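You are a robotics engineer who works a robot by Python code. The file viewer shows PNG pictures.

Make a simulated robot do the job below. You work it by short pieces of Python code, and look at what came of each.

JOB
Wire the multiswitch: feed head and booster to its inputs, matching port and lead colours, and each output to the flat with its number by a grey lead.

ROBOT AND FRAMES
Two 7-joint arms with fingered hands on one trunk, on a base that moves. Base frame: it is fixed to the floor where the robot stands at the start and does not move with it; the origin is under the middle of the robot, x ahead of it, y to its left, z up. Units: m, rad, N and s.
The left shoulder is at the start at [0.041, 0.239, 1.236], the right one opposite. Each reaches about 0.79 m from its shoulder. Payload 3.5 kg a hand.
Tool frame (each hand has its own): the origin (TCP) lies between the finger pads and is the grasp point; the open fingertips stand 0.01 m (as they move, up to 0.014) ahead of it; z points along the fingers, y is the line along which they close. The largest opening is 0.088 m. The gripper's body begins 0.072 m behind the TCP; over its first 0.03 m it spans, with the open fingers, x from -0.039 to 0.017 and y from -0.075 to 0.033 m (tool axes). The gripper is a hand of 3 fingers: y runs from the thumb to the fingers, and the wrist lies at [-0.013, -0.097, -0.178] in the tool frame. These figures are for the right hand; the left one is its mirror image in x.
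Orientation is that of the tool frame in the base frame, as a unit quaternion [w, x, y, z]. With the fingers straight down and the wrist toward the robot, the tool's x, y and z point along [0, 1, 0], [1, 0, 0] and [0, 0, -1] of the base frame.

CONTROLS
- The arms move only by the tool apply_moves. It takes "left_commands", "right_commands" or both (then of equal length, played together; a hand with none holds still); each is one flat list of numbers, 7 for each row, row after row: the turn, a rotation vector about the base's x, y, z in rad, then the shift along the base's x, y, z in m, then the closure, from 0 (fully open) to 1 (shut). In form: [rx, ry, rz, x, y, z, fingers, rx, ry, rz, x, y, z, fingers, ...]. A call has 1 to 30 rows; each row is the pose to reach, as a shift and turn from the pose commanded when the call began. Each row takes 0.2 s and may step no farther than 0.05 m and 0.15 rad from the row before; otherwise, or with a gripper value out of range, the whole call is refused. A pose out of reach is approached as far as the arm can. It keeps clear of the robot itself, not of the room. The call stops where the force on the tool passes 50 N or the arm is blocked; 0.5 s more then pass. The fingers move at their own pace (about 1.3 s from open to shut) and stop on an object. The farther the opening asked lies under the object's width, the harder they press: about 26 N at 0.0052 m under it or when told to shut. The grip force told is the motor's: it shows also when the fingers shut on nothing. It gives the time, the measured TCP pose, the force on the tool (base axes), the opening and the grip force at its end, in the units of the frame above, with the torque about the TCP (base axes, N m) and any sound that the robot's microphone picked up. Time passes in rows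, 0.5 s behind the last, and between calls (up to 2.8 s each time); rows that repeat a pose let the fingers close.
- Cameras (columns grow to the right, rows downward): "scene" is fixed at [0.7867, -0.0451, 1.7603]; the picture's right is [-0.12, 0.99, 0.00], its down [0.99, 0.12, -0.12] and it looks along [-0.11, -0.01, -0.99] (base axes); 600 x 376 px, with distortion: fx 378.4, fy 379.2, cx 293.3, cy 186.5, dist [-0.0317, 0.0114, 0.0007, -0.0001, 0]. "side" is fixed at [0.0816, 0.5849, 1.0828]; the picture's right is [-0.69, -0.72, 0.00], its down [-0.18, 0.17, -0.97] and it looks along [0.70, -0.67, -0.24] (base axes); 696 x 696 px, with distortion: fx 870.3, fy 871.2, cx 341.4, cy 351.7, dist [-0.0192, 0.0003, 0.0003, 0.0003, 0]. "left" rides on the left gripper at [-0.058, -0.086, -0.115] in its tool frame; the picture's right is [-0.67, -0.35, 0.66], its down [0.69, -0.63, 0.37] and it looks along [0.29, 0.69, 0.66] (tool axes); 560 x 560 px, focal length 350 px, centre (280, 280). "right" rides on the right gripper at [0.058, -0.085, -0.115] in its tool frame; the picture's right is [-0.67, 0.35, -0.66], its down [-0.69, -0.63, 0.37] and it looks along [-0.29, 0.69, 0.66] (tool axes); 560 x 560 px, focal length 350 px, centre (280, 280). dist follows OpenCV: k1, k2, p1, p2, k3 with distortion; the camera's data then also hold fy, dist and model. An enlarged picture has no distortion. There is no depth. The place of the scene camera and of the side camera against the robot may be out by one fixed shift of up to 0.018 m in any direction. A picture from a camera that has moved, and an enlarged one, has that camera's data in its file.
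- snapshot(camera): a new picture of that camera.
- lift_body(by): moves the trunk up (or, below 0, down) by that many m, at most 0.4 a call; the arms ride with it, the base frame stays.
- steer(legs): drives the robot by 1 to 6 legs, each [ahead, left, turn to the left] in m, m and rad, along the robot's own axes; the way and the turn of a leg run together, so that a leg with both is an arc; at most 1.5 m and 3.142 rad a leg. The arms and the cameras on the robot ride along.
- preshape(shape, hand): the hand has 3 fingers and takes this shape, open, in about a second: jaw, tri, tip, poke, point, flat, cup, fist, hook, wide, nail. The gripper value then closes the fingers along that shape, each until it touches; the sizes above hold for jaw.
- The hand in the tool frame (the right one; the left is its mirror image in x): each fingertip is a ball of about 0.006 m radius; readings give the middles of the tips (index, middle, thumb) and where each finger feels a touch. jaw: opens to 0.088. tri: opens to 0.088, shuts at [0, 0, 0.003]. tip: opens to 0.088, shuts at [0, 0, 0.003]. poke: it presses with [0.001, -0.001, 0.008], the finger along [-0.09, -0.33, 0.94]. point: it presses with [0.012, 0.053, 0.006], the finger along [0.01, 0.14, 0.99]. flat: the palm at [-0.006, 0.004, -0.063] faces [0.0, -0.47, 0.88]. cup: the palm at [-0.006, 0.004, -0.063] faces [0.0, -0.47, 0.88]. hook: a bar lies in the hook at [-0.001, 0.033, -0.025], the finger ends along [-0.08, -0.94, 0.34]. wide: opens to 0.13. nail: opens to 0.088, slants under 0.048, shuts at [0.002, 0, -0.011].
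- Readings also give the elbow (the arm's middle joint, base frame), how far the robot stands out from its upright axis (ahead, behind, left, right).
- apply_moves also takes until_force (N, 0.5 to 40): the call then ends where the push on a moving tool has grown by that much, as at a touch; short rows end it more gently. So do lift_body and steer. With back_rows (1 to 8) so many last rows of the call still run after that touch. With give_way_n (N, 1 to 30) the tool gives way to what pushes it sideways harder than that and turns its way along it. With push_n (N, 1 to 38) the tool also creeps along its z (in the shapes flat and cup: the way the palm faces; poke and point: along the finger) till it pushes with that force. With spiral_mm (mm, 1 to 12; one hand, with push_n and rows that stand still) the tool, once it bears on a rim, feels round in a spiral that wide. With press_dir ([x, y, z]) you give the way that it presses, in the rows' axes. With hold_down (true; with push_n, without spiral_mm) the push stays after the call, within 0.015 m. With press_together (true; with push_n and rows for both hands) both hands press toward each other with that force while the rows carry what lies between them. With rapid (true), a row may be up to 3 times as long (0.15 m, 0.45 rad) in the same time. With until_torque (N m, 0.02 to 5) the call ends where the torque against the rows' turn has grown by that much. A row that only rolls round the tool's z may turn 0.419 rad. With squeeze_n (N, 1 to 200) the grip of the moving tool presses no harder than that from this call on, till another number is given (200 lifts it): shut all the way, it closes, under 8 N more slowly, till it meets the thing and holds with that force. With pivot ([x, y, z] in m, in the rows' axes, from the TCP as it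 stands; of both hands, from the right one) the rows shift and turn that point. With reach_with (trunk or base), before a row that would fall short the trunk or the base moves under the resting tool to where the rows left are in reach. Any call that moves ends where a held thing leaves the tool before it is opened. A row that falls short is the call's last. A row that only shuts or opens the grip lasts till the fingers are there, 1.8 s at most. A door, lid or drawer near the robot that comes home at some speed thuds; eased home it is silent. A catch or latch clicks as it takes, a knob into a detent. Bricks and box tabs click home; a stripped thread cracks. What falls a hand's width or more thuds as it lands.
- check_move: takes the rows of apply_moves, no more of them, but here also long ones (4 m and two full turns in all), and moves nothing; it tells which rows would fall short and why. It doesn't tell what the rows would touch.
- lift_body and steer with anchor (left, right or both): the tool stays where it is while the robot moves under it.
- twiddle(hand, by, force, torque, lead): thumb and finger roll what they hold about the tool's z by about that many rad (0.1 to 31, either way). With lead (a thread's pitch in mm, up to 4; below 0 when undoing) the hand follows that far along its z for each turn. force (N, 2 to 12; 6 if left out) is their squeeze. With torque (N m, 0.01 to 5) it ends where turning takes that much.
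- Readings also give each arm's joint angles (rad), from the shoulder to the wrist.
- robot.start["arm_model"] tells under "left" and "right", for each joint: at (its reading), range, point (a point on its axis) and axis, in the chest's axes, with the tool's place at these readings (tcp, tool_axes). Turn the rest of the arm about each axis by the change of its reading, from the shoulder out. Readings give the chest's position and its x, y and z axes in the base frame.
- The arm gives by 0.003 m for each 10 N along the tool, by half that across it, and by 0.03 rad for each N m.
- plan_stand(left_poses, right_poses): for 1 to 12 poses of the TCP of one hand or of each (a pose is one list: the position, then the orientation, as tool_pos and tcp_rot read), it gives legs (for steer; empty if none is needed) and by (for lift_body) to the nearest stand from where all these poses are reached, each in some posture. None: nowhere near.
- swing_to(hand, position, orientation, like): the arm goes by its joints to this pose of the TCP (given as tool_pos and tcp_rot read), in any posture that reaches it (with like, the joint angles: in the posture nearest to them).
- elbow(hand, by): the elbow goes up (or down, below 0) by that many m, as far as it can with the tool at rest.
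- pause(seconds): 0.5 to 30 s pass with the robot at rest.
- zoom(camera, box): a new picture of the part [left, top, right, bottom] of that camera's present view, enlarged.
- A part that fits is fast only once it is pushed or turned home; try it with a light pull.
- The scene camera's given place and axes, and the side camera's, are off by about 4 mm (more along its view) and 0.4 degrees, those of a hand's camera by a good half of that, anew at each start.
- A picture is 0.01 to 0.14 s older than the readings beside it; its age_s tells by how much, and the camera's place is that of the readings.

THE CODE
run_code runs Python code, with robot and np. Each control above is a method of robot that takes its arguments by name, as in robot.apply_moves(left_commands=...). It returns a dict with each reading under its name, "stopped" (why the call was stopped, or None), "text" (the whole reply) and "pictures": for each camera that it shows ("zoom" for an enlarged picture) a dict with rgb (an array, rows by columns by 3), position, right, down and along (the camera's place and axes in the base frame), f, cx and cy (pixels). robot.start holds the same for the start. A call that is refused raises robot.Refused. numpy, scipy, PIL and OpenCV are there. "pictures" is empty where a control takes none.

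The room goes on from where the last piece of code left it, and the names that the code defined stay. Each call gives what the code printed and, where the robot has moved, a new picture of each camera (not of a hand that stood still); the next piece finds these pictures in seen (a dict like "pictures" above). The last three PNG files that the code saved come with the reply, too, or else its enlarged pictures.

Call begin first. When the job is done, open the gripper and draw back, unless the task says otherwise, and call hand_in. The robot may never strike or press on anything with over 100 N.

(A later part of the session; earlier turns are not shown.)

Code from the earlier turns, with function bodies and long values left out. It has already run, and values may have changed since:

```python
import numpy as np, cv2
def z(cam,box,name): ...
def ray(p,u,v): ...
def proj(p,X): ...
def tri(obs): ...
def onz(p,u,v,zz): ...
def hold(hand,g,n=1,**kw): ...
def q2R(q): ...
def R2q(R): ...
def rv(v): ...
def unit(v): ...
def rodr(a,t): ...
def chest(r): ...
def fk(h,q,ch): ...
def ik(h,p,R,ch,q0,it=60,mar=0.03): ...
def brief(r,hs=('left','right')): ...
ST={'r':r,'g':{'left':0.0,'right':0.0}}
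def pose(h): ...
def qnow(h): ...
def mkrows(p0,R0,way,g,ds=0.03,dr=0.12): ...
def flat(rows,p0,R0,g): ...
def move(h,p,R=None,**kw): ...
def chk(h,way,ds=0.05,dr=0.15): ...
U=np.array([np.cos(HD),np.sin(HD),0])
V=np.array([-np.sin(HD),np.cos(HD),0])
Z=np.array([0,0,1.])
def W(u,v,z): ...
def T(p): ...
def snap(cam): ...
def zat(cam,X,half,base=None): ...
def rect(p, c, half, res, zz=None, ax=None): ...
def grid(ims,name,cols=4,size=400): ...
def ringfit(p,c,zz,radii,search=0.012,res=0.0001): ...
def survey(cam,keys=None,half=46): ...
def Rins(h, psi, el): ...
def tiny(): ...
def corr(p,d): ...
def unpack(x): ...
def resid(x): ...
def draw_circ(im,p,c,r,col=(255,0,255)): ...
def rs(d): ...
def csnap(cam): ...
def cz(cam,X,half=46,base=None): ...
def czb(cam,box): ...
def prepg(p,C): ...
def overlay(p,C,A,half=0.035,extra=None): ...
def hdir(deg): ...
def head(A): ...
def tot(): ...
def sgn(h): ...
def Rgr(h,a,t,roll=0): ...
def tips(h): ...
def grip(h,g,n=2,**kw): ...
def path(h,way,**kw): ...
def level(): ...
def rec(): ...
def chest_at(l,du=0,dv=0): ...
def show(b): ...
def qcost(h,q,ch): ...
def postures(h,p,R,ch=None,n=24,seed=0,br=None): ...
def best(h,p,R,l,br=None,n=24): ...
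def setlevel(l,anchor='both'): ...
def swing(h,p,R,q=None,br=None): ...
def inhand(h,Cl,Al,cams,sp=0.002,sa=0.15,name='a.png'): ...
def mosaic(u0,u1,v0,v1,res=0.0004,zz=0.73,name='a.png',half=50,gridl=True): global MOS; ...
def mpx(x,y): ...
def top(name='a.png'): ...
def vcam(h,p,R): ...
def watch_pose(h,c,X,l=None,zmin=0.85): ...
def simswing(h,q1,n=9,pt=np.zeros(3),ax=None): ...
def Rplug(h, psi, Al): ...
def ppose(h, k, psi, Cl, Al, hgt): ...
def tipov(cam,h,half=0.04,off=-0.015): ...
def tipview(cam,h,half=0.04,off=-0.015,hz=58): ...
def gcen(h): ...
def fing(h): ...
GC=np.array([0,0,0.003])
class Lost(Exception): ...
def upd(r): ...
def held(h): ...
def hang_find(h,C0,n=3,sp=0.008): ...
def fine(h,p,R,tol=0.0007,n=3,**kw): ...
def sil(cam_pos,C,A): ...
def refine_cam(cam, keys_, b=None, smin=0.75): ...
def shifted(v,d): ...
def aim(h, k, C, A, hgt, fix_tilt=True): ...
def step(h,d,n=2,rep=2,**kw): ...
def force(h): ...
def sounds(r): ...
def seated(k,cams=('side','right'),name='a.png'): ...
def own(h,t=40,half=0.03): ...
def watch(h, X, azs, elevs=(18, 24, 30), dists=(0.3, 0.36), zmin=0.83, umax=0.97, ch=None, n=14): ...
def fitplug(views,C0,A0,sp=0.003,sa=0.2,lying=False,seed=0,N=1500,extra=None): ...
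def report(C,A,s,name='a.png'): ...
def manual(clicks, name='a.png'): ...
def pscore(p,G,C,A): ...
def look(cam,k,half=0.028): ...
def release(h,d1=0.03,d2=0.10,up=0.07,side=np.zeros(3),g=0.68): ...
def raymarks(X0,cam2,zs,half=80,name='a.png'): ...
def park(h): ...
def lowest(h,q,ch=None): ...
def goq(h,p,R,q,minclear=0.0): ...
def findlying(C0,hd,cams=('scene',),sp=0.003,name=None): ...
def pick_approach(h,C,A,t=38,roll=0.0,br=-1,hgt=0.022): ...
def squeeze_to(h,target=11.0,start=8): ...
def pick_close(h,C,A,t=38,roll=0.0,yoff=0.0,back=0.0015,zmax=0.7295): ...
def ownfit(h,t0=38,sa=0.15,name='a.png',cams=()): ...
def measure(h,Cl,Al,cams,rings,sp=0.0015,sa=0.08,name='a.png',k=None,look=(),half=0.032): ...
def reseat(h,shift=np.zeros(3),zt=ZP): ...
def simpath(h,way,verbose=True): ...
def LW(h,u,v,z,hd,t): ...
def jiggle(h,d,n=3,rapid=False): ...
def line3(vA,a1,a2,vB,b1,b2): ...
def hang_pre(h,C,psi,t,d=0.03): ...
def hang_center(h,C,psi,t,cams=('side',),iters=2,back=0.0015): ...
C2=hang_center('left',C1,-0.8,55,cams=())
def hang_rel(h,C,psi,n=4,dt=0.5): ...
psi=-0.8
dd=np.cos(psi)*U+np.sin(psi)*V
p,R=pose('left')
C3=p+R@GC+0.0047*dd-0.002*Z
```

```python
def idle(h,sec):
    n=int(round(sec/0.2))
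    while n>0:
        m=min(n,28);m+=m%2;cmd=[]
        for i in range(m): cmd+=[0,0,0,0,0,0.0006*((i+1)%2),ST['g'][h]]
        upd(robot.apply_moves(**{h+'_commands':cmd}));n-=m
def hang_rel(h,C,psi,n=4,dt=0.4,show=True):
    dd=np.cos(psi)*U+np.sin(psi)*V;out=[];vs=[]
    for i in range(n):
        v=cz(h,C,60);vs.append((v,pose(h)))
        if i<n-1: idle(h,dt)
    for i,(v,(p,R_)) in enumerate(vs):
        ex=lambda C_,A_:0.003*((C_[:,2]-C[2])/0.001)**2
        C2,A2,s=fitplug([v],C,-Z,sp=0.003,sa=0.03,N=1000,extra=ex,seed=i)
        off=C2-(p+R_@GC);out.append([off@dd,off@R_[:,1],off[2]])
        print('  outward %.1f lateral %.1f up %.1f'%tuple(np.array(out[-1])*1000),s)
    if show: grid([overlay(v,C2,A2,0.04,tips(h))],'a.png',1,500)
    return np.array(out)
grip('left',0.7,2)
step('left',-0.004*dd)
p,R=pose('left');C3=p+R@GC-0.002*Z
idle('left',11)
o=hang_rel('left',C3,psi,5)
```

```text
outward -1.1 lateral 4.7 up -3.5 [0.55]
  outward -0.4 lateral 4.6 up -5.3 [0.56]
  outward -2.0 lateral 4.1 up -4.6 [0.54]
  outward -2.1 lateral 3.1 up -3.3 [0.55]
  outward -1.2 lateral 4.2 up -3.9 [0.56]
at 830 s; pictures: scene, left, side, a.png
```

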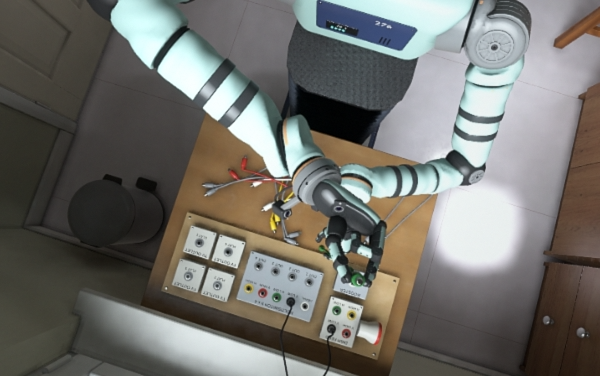

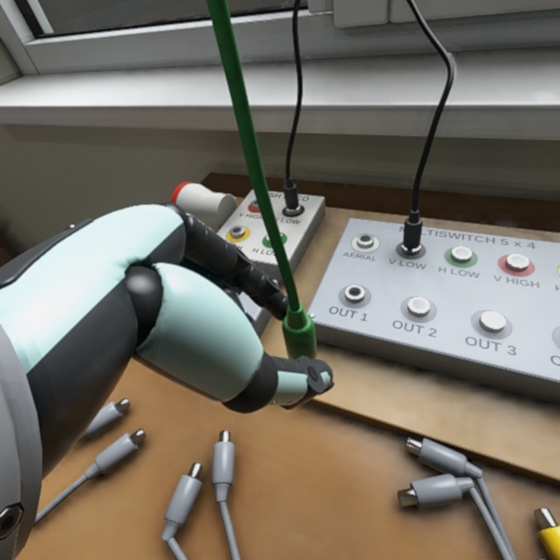

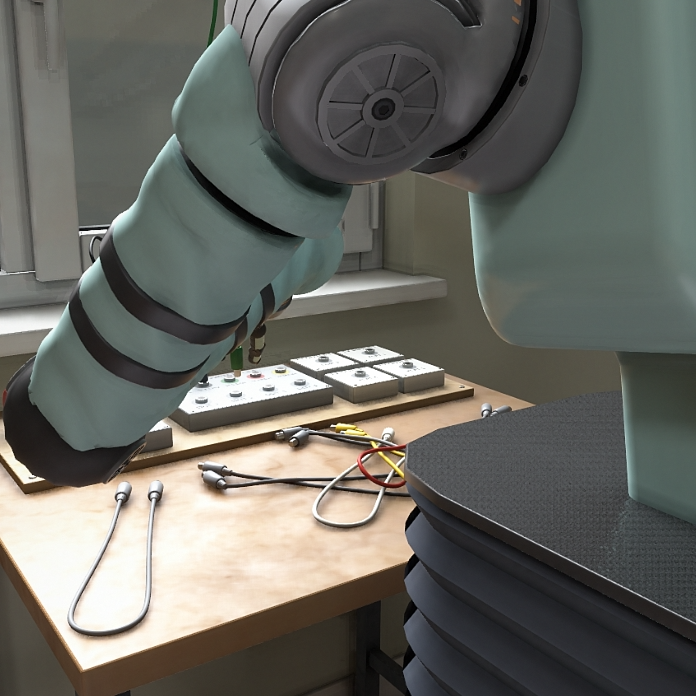

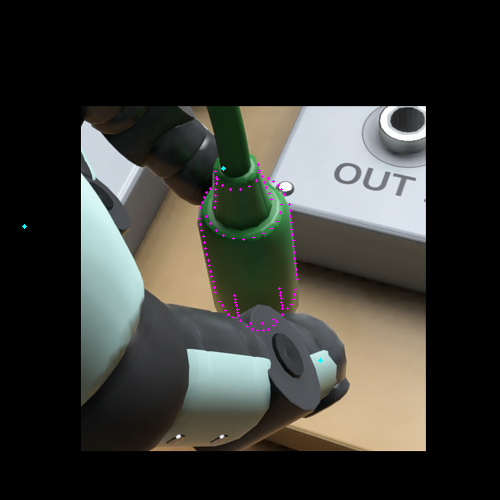

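```python
p,R=pose('left');print(T(p+R@GC))
step('left',-0.0016*dd+0.0028*R[:,1]-0.0005*Z)
r=grip('left',1.0,5,squeeze_n=9);fing('left');held('left')
Cl,Al,C,A=ownfit('left',55,sa=0.1)
```

```text
[0.7951 0.1745 0.8335]
  t 833.1 w 0.0068 f 8.0 tips [[-0.0017, 0.0094, 0.004], [-0.0002, -0.0099, 0.0027]] touch [[-0.0026, 0.0076, 0.0036], None, [-0.0007, -0.0055, 0.0041]] F [0.11, 0.1, 0.02]
  Cl [-0.0024 -0.      0.0036] Al [ 0.6026 -0.0365  0.7972] tilt 52.9 axis [-0.0501 -0.0019 -0.9987] [0.83]
  rel. to tips: outward 1.3 mm, toward pin -0.7 mm
at 833 s; pictures: scene, left, side, a.png
```

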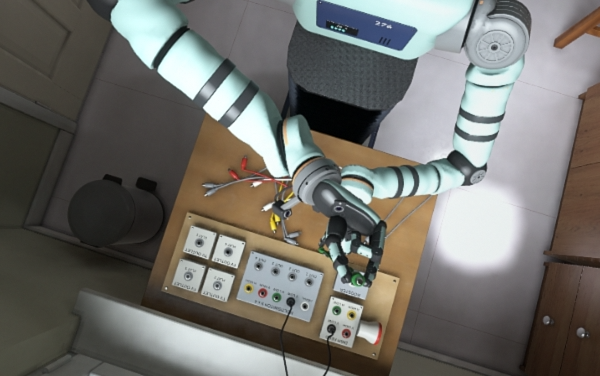

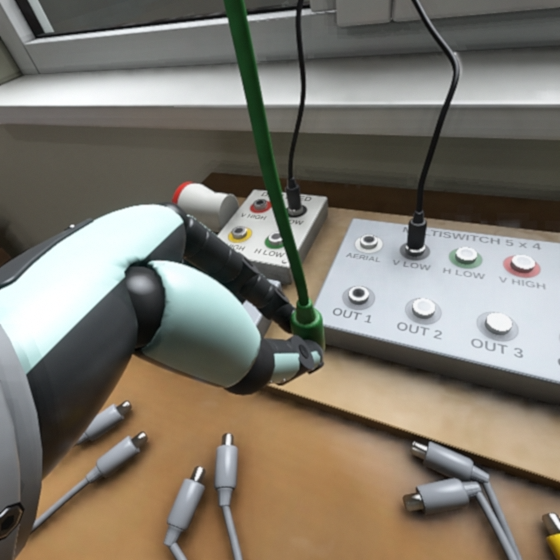

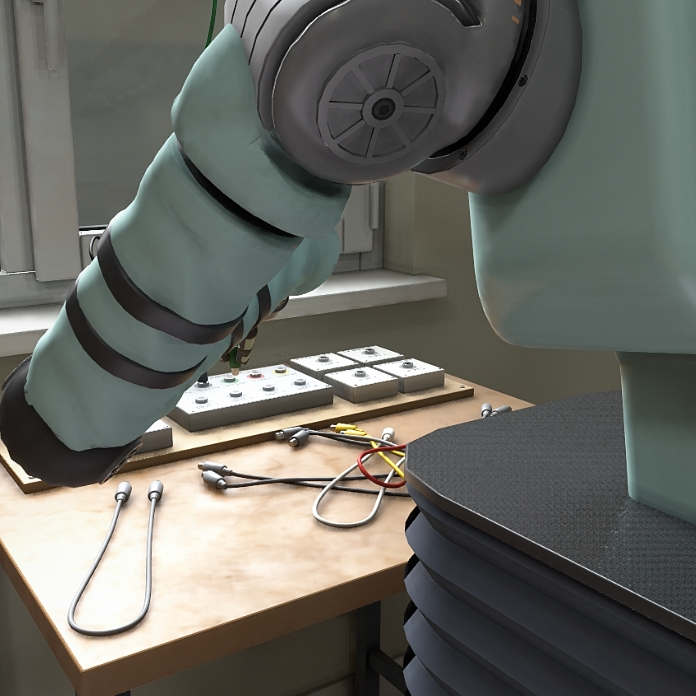

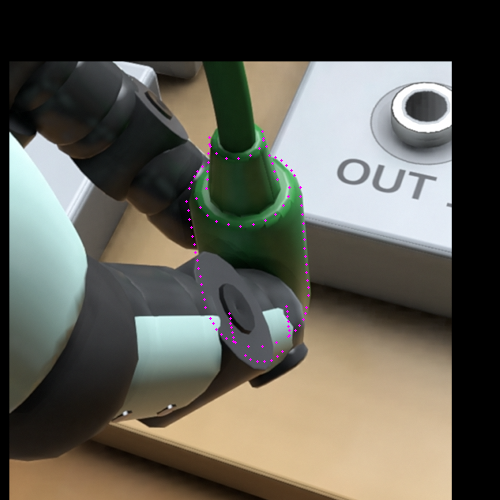

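```python
r=grip('left',1.0,3,squeeze_n=12);fing('left')
ClA,AlA=Cl.copy(),Al.copy()
p,R=pose('right')
r=move('right',W(0.84,0.19,1.275),R,ds=0.01);fing('right')
pp,Rp=ppose('left','Dgrn',-0.8,ClA,AlA,0.03)
p,R=pose('left')
r=path('left',[(W(0.88,0.235,0.835),Rp),(pp,Rp)],ds=0.012);fing('left')
p,R=pose('right')
r=move('right',W(0.85,0.195,1.25),R,ds=0.01);fing('right')
r=upd(robot.elbow(hand='left',by=0.10));brief(r,('left','right'));print(T(r['left_elbow']))
```

```text
Traceback (most recent call last):
  File "code110", line 1, in <module>
    r=grip('left',1.0,3,squeeze_n=12);fing('left')
  File "code21", line 10, in grip
    ST['g'][h]=g;return upd(hold(h,g,n,**kw))
                        ~~~^^^^^^^^^^^^^^^^^^
  File "code53", line 5, in upd
    if r.get('stopped') and 'left the tool' in r['stopped']: raise Lost(r['stopped'])
                                                             ^^^^^^^^^^^^^^^^^^^^^^^^
Lost: stopped in row 3 (left hand): the held thing left the tool; the commanded pose is now the measured one
at 834 s; pictures: scene, left, side
```

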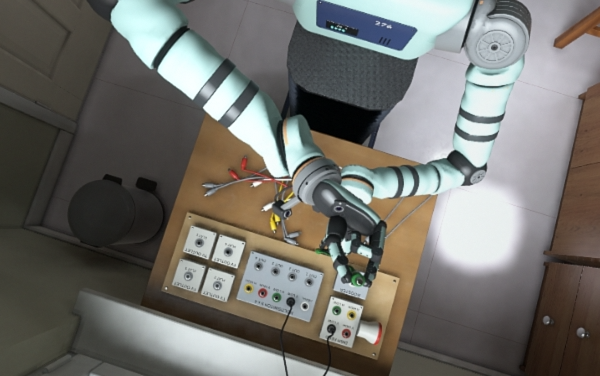

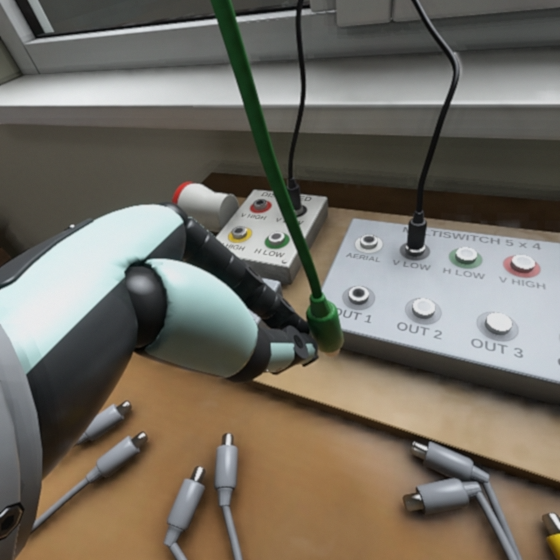

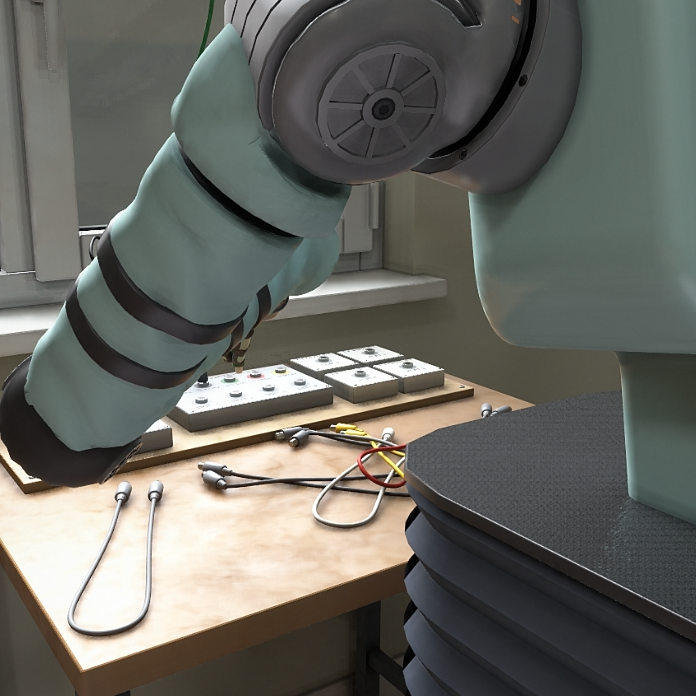

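```python
fing('right')
p0,R0=pose('left')
ST['r']=robot.apply_moves(left_commands=sum([[0,0,0]+[float(x) for x in -0.018*dd*(i/10)]+[1.0] for i in range(1,11)],[]))
grip('left',0.62,4)
idle('left',4)
fine('left',p0+0.001*dd,R0,ds=0.006,n=2)
idle('left',6)
p,R=pose('left');C3=W(0.7935,0.176,0.833)
o=hang_rel('left',C3,psi,5);print(o.mean(0)*1000)
```

```text
t 834.3 w 0.0063 f 8.5 tips [[0.0001, 0.0102, 0.0037], [-0.0001, -0.0116, 0.0015]] touch [[-0.0005, 0.0063, 0.004], None, [0.0005, -0.0069, 0.0036]] F [-0.08, 0.05, -0.2]
  outward -2.3 lateral -2.7 up -2.8 [0.6]
  outward -1.3 lateral -0.2 up -1.0 [0.54]
  outward -1.4 lateral -0.5 up -1.7 [0.57]
  outward -2.3 lateral -1.6 up -0.1 [0.57]
  outward -1.8 lateral 0.5 up -1.3 [0.56]
[-1.8258 -0.9068 -1.3692]
at 856 s; pictures: scene, left, side, a.png
```

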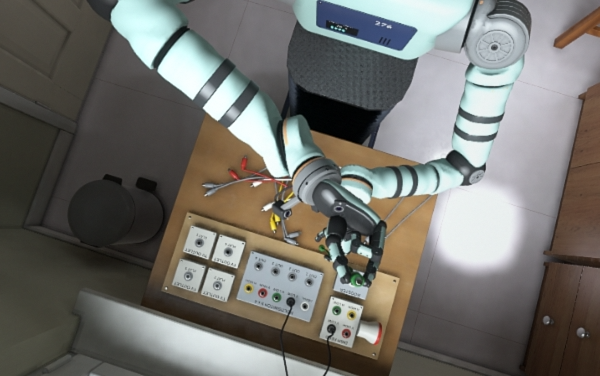

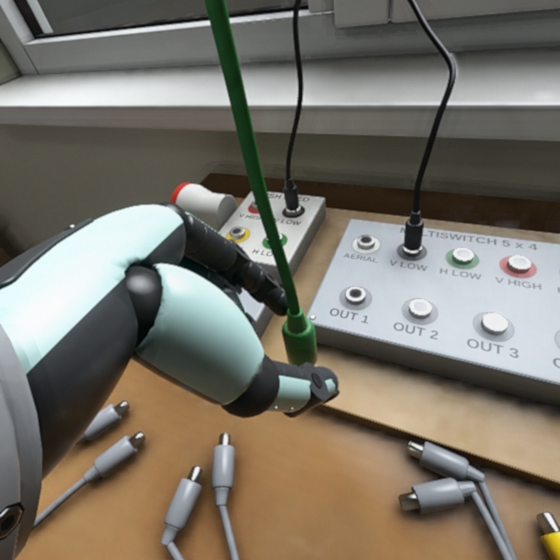

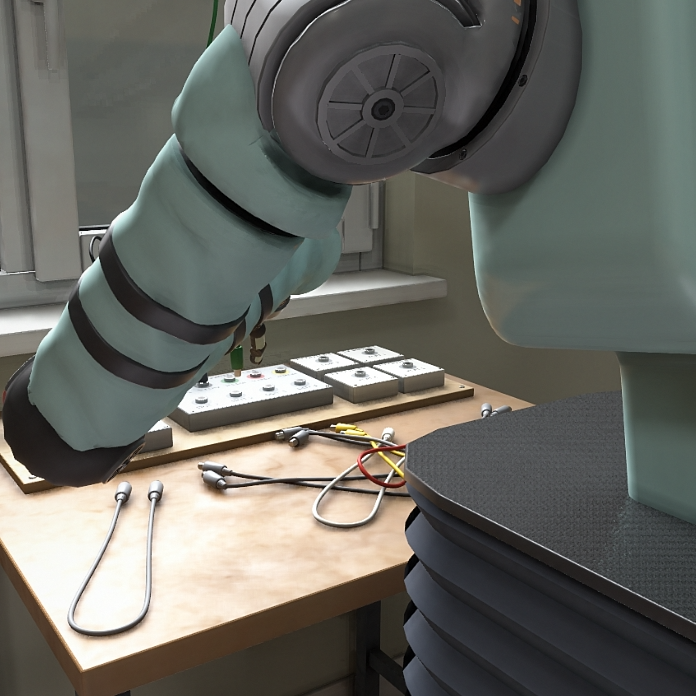

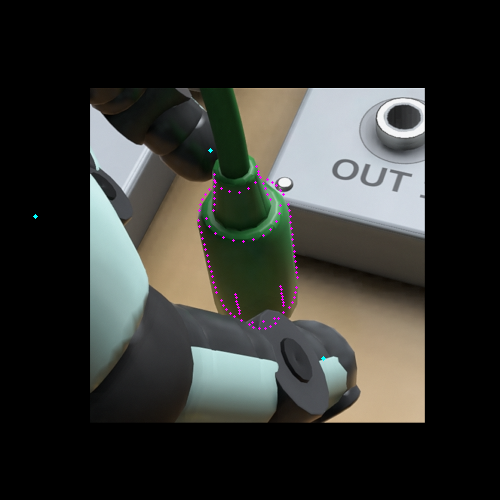

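```python
grip('left',0.72,2)
r=grip('left',1.0,5,squeeze_n=9);fing('left');held('left')
Cl,Al,C,A=ownfit('left',55,sa=0.1)
r=grip('left',1.0,5,squeeze_n=13);fing('left');idle('left',2)
Cl,Al,C,A=ownfit('left',55,sa=0.1);fing('left')
```

```text
Traceback (most recent call last):
  File "code112", line 2, in <module>
    r=grip('left',1.0,5,squeeze_n=9);fing('left');held('left')
  File "code21", line 10, in grip
    ST['g'][h]=g;return upd(hold(h,g,n,**kw))
                        ~~~^^^^^^^^^^^^^^^^^^
  File "code53", line 5, in upd
    if r.get('stopped') and 'left the tool' in r['stopped']: raise Lost(r['stopped'])
                                                             ^^^^^^^^^^^^^^^^^^^^^^^^
Lost: stopped in row 4 (left hand): the held thing left the tool; the commanded pose is now the measured one
at 859 s; pictures: scene, left, side
```

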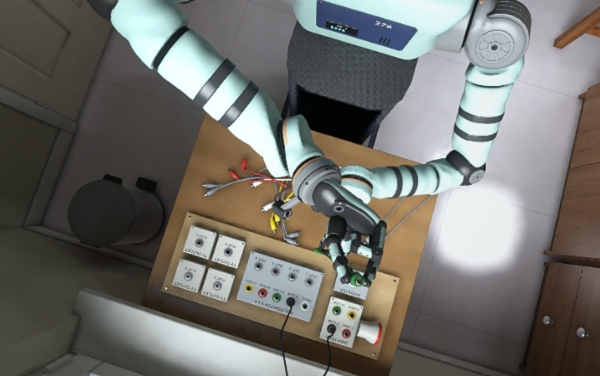

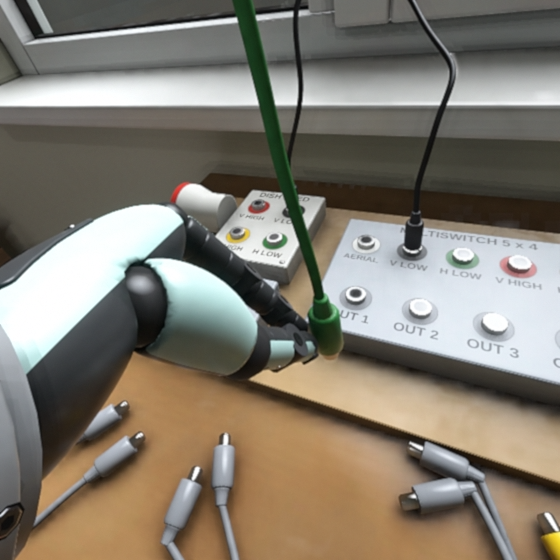

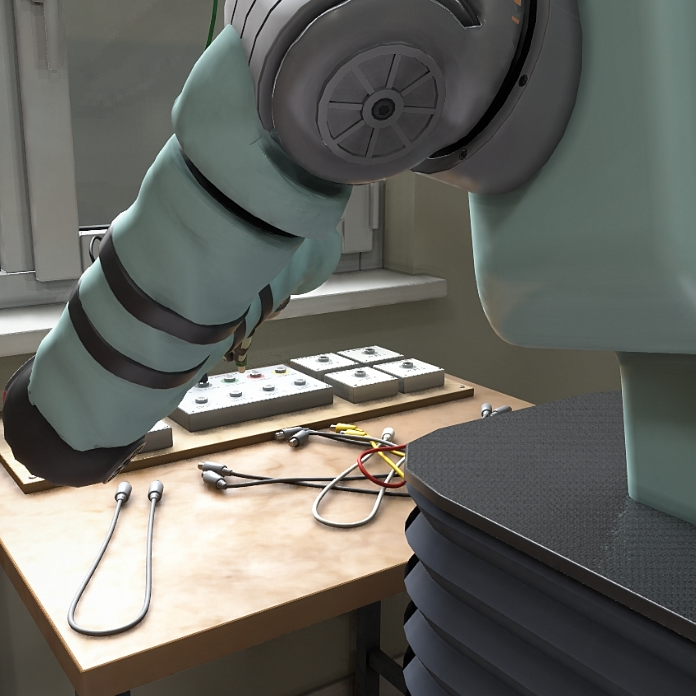

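```python
fing('right');fing('left')
pG,RG=pose('left')
ST['r']=robot.apply_moves(left_commands=sum([[0,0,0]+[float(x) for x in -0.03*dd*(i/12)]+[1.0] for i in range(1,13)],[]))
ims=[]
def tipview(h,half=0.022):
    p,R=pose(h);X=p+R@GC;v=cz(h,X,64)
    im=v['rgb'].copy();u,vv=proj(v,X)[0];hp=half*v['f']/((X-v['position'])@v['along']);k=250/hp
    M=np.array([[k,0,250-k*u],[0,k,250-k*vv]]);im=cv2.warpAffine(im,M,(500,500),flags=cv2.INTER_CUBIC)
    for t_ in tips(h)[[0,2]]:
        a,b=proj(v,t_)[0];rr=0.0055*v['f']/((t_-v['position'])@v['along'])*k
        cv2.circle(im,(int((a-u)*k+250),int((b-vv)*k+250)),int(rr),(0,255,255),1)
        cv2.circle(im,(int((a-u)*k+250),int((b-vv)*k+250)),2,(0,255,255),-1)
    cv2.drawMarker(im,(250,250),(255,0,255),cv2.MARKER_CROSS,12,1)
    return im
for g in (0.84,0.62,0.84):
    grip('left',g,4);fing('left');ims.append(tipview('left'))
upd(robot.preshape(shape='tip',hand='left'))
for g in (0.62,0.84,0.95):
    grip('left',g,5);fing('left');ims.append(tipview('left'))
grid(ims,'a.png',3,450)
```

```text
t 858.5 w 0.0059 f 9.0 tips [[0.0001, 0.0102, 0.0037], [0.0005, -0.0116, 0.0033]] touch [[0.0003, 0.0059, 0.0035], None, [-0.0006, -0.007, 0.003]] F [0.08, 0.12, -0.28]
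  t 858.5 w 0.0 f 3.9 tips [[-0.0008, 0.0068, 0.0044], [0.0008, -0.0045, 0.0029]] touch None F [0.32, -0.04, 0.02]
  t 864.7 w 0.0133 f 0.0 tips [[-0.0011, 0.0116, 0.003], [0.0003, -0.014, 0.0026]] touch None F [-0.11, 0.05, -0.12]
  t 866.4 w 0.0324 f 0.0 tips [[0.0007, 0.0217, 0.0028], [-0.0006, -0.0226, 0.0033]] touch None F [0.01, 0.04, 0.1]
  t 868.2 w 0.0125 f 0.0 tips [[-0.0002, 0.0122, 0.003], [-0.0004, -0.0122, 0.002]] touch None F [0.03, 0.12, 0.0]
  t 871.3 w 0.0333 f 0.0 tips [[0.0004, 0.0224, 0.0035], [0.0004, -0.0239, 0.0024]] touch None F [0.03, -0.16, 0.01]
  t 873.1 w 0.0149 f 0.0 tips [[0.0001, 0.0131, 0.0026], [0.0001, -0.0125, 0.0021]] touch None F [0.18, -0.07, 0.1]
  t 875.2 w 0.0065 f 9.2 tips [[-0.0007, 0.0041, 0.002], [-0.0001, -0.0043, 0.0014]] touch None F [-0.06, 0.02, -0.05]
at 875 s; pictures: scene, left, side, a.png
```

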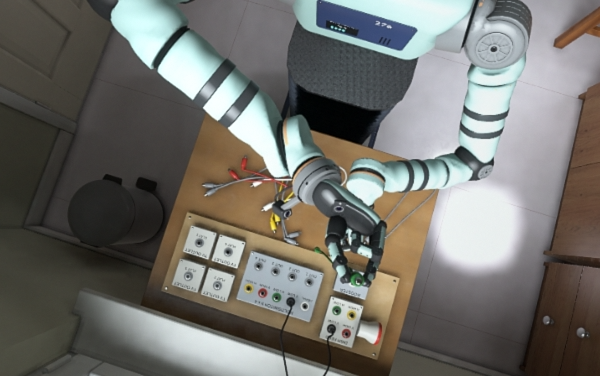

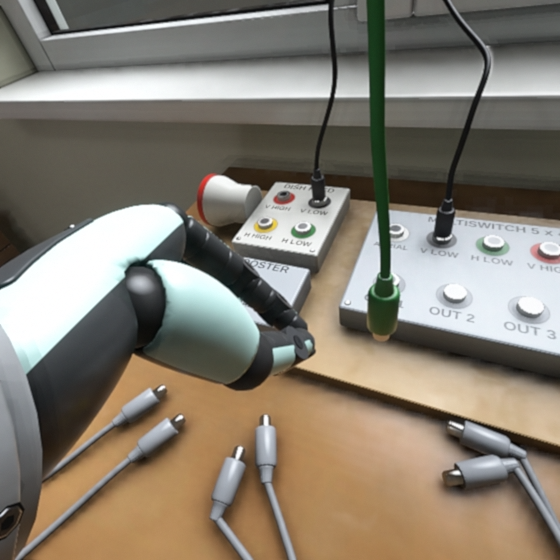

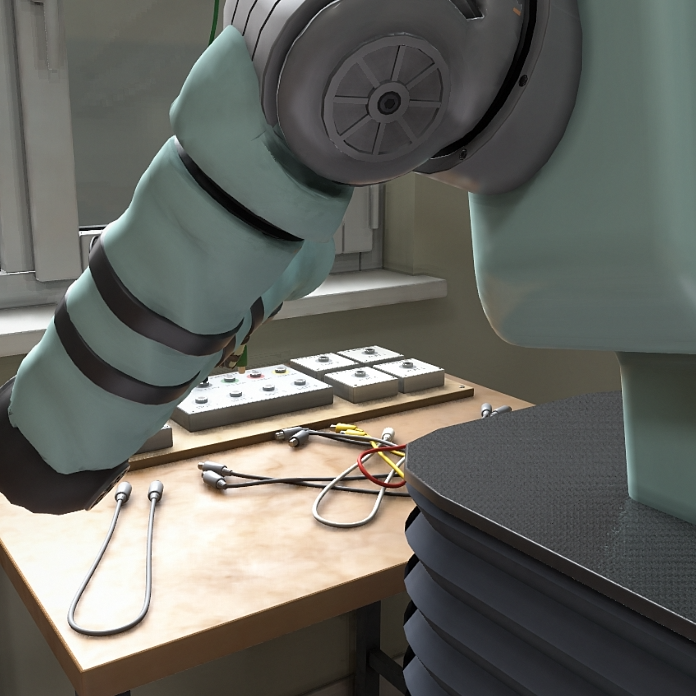

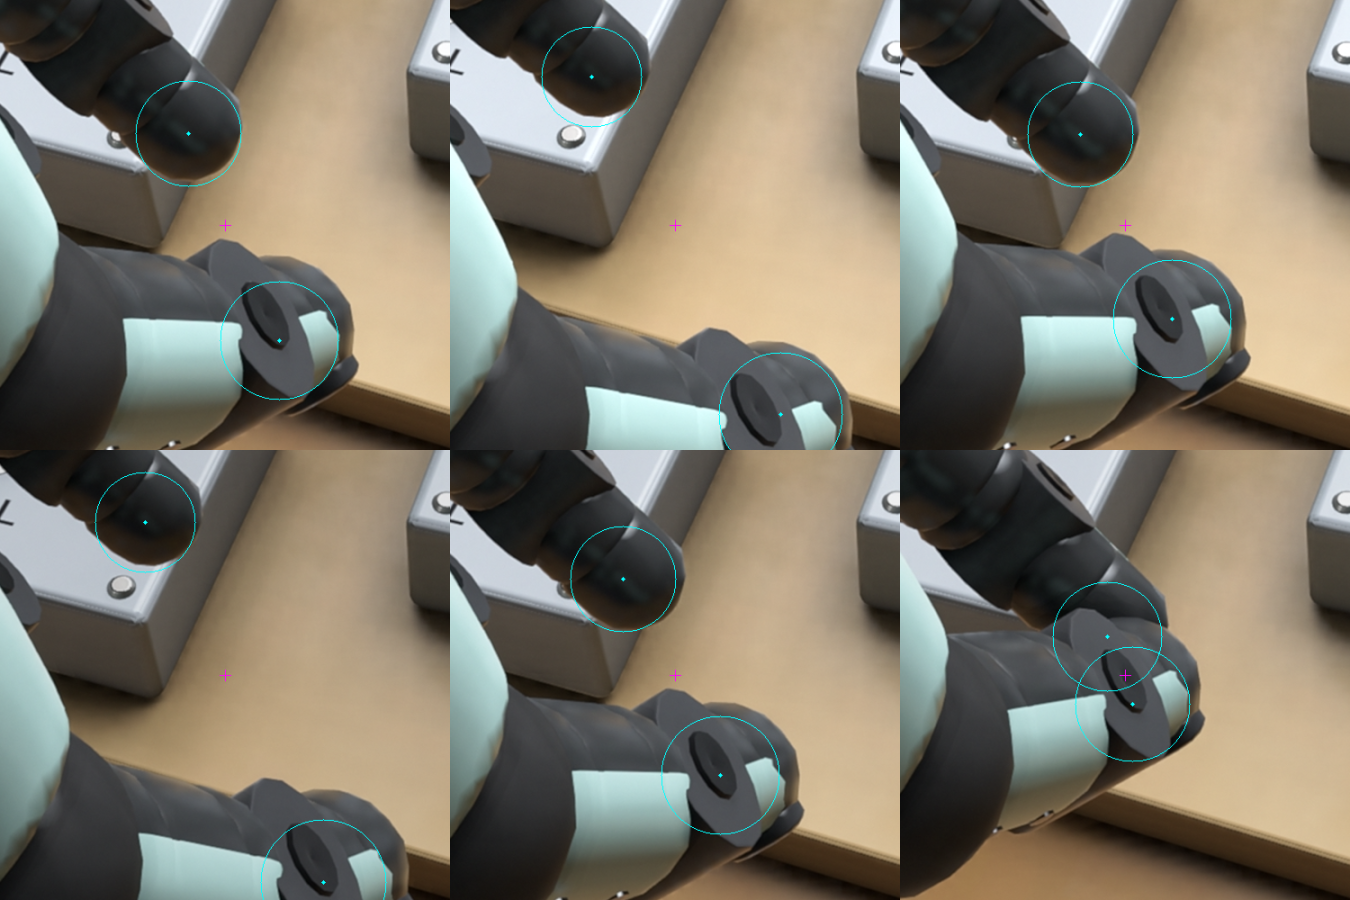

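```python
grip('left',0.62,4)
fine('left',pG+0.002*dd,RG,ds=0.008,n=2)
idle('left',7)
o=hang_rel('left',C3,psi,4);m=o.mean(0);print(m*1000)
p,R=pose('left')
step('left',(m[0]+0.004)*dd+m[1]*R[:,1]*0.8)
grip('left',0.74,2)
r=grip('left',1.0,6,squeeze_n=4);fing('left');held('left')
Cl,Al,C,A=ownfit('left',55,sa=0.1)
```

```text
outward 9.6 lateral -3.7 up 0.3 [0.65]
  outward 9.8 lateral -3.4 up 0.2 [0.67]
  outward -3.5 lateral 1.8 up 1.1 [0.24]
  outward 11.1 lateral -3.2 up -0.3 [0.66]
[ 6.7532 -2.1347  0.3291]
  t 892.8 w 0.0 f 4.0 tips [[-0.0019, 0.0021, 0.003], [-0.0011, -0.0071, 0.0024]] touch None F [0.0, 0.03, -0.01]
Traceback (most recent call last):
  File "code114", line 8, in <module>
    r=grip('left',1.0,6,squeeze_n=4);fing('left');held('left')
                                                  ~~~~^^^^^^^^
  File "code53", line 9, in held
    if not(r[h+'_gripper_width']>0.003 and r.get(h+'_touch')): raise Lost(h+' hand is empty: w=%s'%r[h+'_gripper_width'])
                                                               ^^^^^^^^^^^^^^^^^^^^^^^^^^^^^^^^^^^^^^^^^^^^^^^^^^^^^^^^^^
Lost: left hand is empty: w=0.0
at 893 s; pictures: scene, left, side, a.png
```

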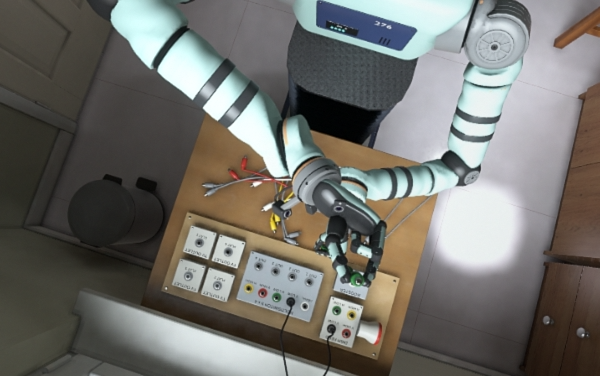

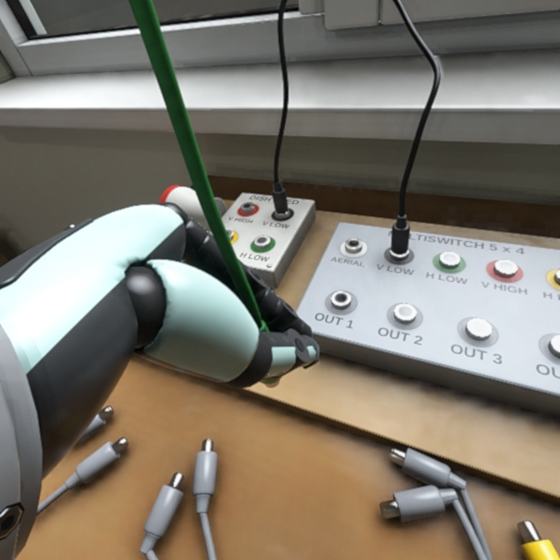

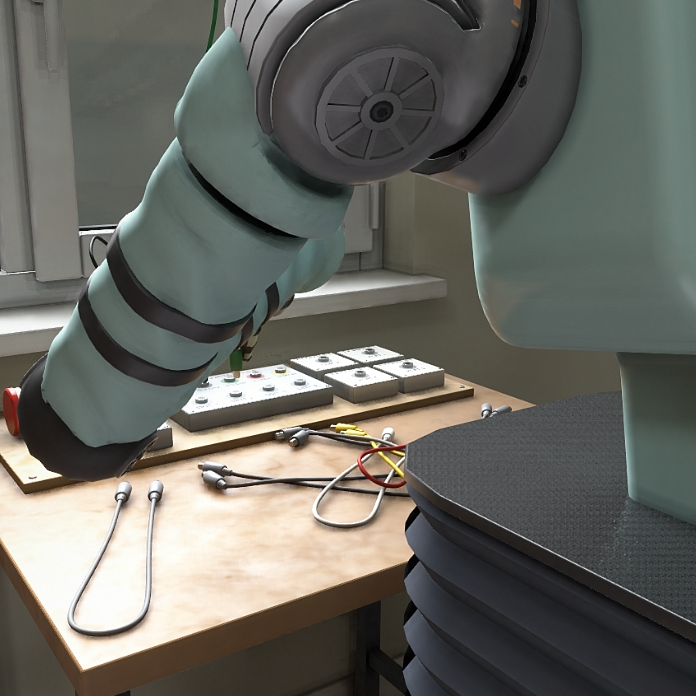

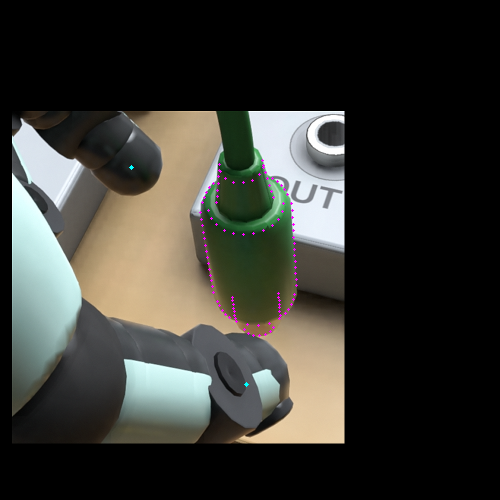

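```python
grip('left',0.62,4)
fine('left',pG+0.002*dd,RG,ds=0.006,n=2)
def hang_rel(h,C,psi,n=4,dt=0.4,show=True):
    dd=np.cos(psi)*U+np.sin(psi)*V;out=[];vs=[];o='right' if h=='left' else 'left'
    for i in range(n):
        v=cz(h,C,60);vs.append((v,pose(h)))
        if i<n-1: idle(o,dt)
    for i,(v,(p,R_)) in enumerate(vs):
        ex=lambda C_,A_:0.003*((C_[:,2]-C[2])/0.001)**2
        C2,A2,s=fitplug([v],C,-Z,sp=0.005,sa=0.03,N=1400,extra=ex,seed=i)
        off=C2-(p+R_@GC);out.append([off@dd,off@R_[:,1],off[2]])
        print('  outward %.1f lateral %.1f up %.1f'%tuple(np.array(out[-1])*1000),s,T(C2))
    if show: grid([overlay(v,C2,A2,0.04,tips(h))],'a.png',1,500)
    return np.array(out)
idle('right',11);fing('right')
o=hang_rel('left',C3,psi,6);m=o.mean(0);print(m*1000)
```

```text
t 908.0 w 0.0072 f 8.9 tips [[0.0003, 0.0089, 0.0037], [-0.0001, -0.011, 0.0022]] touch [[0.0003, 0.0056, 0.0036], None, [0.0007, -0.0071, 0.0032]] F [-0.5, 0.4, -0.3]
  outward -2.7 lateral -0.1 up -0.1 [0.59] [0.7957 0.1761 0.8316]
  outward -2.8 lateral -0.2 up 0.1 [0.59] [0.7955 0.1762 0.8319]
  outward -2.7 lateral 0.3 up -0.7 [0.62] [0.796  0.1765 0.8312]
  outward -2.3 lateral 0.2 up 0.1 [0.63] [0.7961 0.1761 0.8318]
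  outward -2.9 lateral 1.7 up 0.3 [0.56] [0.7968 0.1776 0.8322]
  outward -3.2 lateral 0.5 up 0.1 [0.63] [0.7957 0.177  0.8319]
[-2.7824  0.4069 -0.034 ]
at 911 s; pictures: scene, left, side, a.png
```

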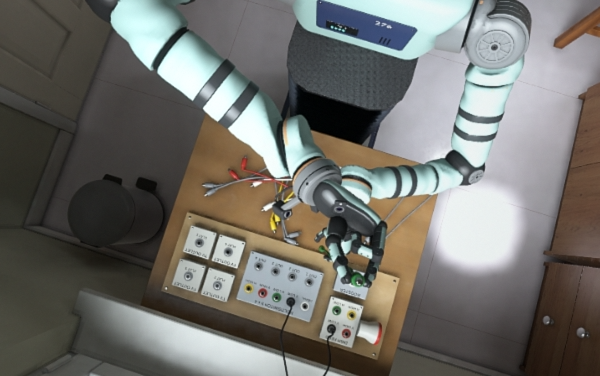

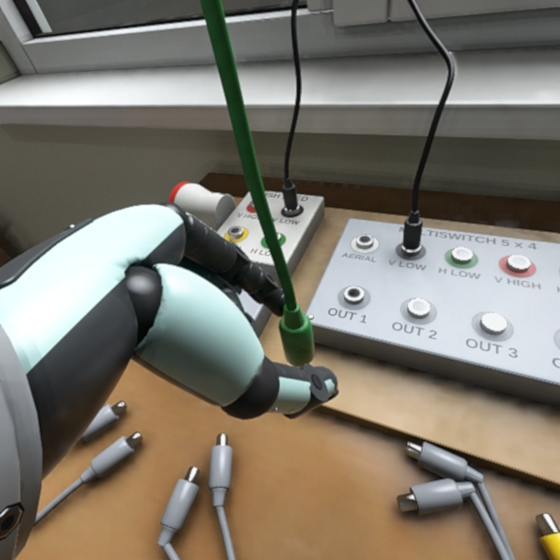

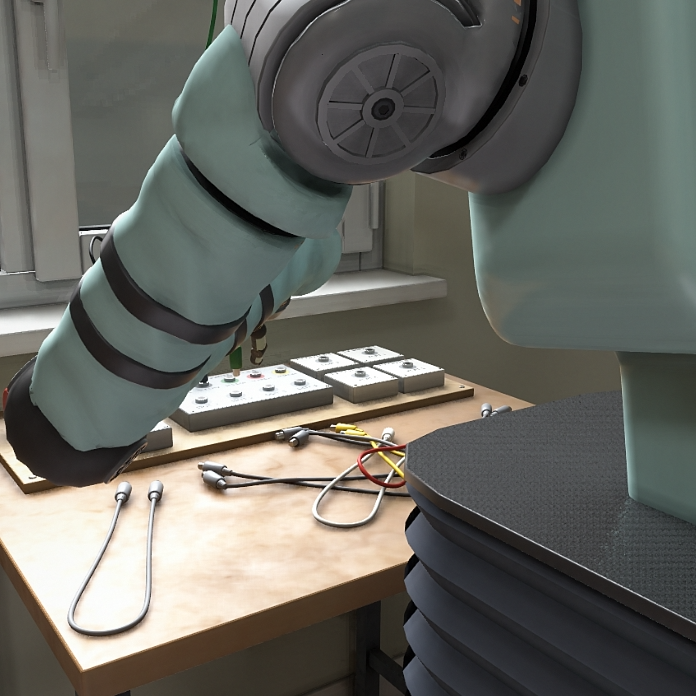

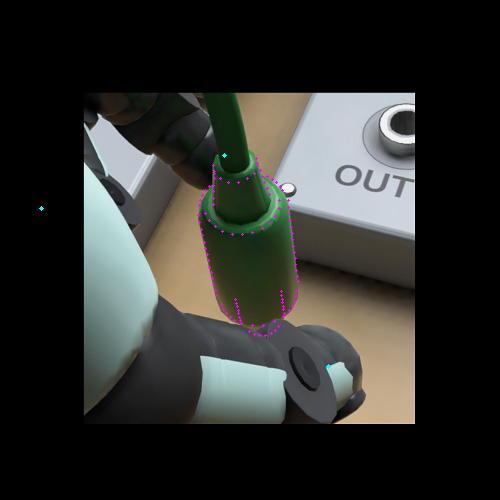

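```python
step('left',0.0015*Z)
grip('left',0.74,2)
r=grip('left',1.0,6,squeeze_n=5);fing('left');held('left')
Cl,Al,C,A=ownfit('left',55,sa=0.1)
```

```text
t 915.2 w 0.0124 f 5.2 tips [[-0.0009, 0.0108, 0.0032], [-0.0002, -0.0108, 0.0019]] touch [[-0.0004, 0.007, 0.0029], None, [0.0, -0.0057, 0.0019]] F [-0.11, -0.15, 0.01]
  Cl [ 0.0029  0.0006 -0.0027] Al [ 0.5984 -0.0925  0.7959] tilt 53.1 axis [-0.0891 -0.0445 -0.995 ] [0.81]
  rel. to tips: outward -5.9 mm, toward pin -2.1 mm
at 915 s; pictures: scene, left, side, a.png
```

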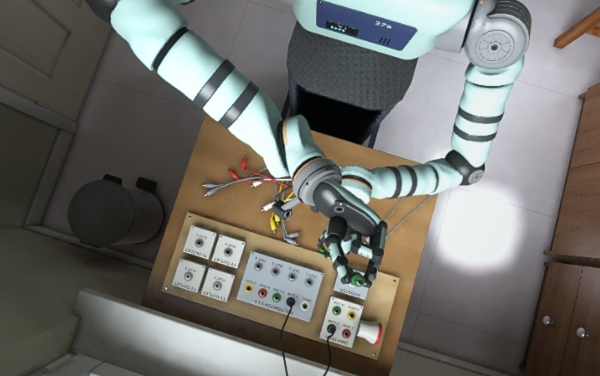

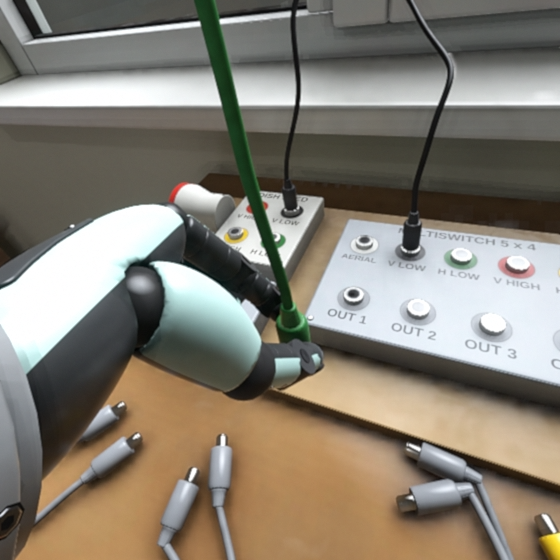

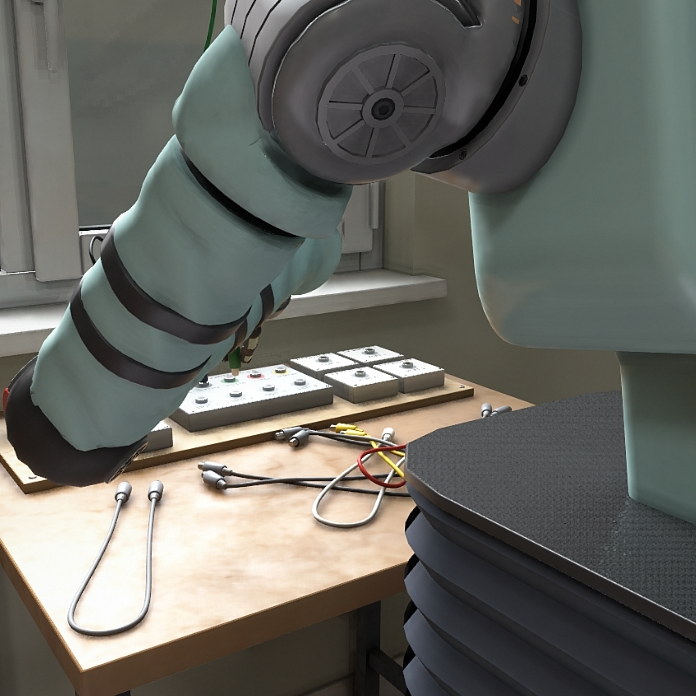

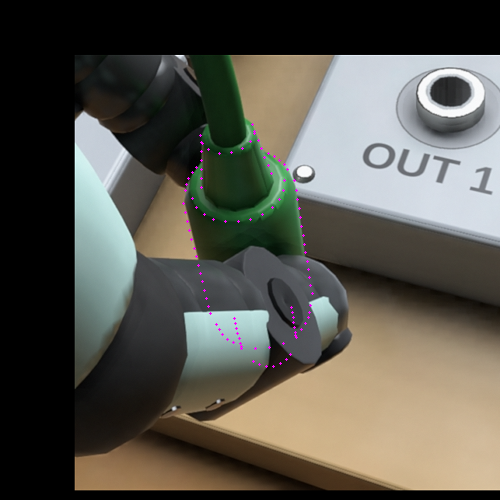

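```python
ims=[tipview('left')]
for f in (9,13,16):
    r=grip('left',1.0,5,squeeze_n=f);fing('left');held('left');ims.append(tipview('left'))
idle('left',3);fing('left');ims.append(tipview('left'))
idle('left',3);fing('left');ims.append(tipview('left'))
grid(ims,'b.png',3,450)
Cl,Al,C,A=ownfit('left',55,sa=0.1)
```

```text
t 916.6 w 0.0115 f 4.0 tips [[-0.0022, 0.0121, 0.0032], [-0.0002, -0.0108, 0.0019]] touch [[-0.0003, 0.0081, 0.0031], None, [-0.0005, -0.0057, 0.0016]] F [0.13, -0.01, -0.01]
  t 917.7 w 0.0115 f 5.8 tips [[-0.0016, 0.0111, 0.0035], [0.0006, -0.0102, 0.0023]] touch [[-0.0017, 0.008, 0.003], None, [0.0007, -0.0065, 0.0014]] F [-0.07, -0.1, 0.25]
  t 918.8 w 0.012 f 7.0 tips [[-0.0016, 0.0111, 0.0035], [0.0006, -0.0102, 0.0023]] touch [[-0.0002, 0.0083, 0.0034], None, [0.0011, -0.006, 0.0006]] F [0.29, -0.09, -0.14]
  t 922.1 w 0.012 f 7.4 tips [[-0.0016, 0.0111, 0.0035], [0.0006, -0.0102, 0.0023]] touch [[0.0005, 0.0084, 0.0034], None, [0.0008, -0.0062, 0.0006]] F [0.8, -0.1, 0.0]
  t 925.6 w 0.0109 f 6.8 tips [[-0.0016, 0.0111, 0.0035], [-0.0007, -0.0105, 0.0021]] touch [[-0.0007, 0.0067, 0.0028], None, [0.0, -0.0053, 0.0021]] F [0.0, 0.3, -0.4]
  Cl [ 0.0022  0.0007 -0.0012] Al [ 0.5885 -0.0935  0.8031] tilt 53.8 axis [-0.0807 -0.0515 -0.9954] [0.76]
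  rel. to tips: outward -5.1 mm, toward pin -1.3 mm
at 926 s; pictures: scene, side, b.png, a.png
```

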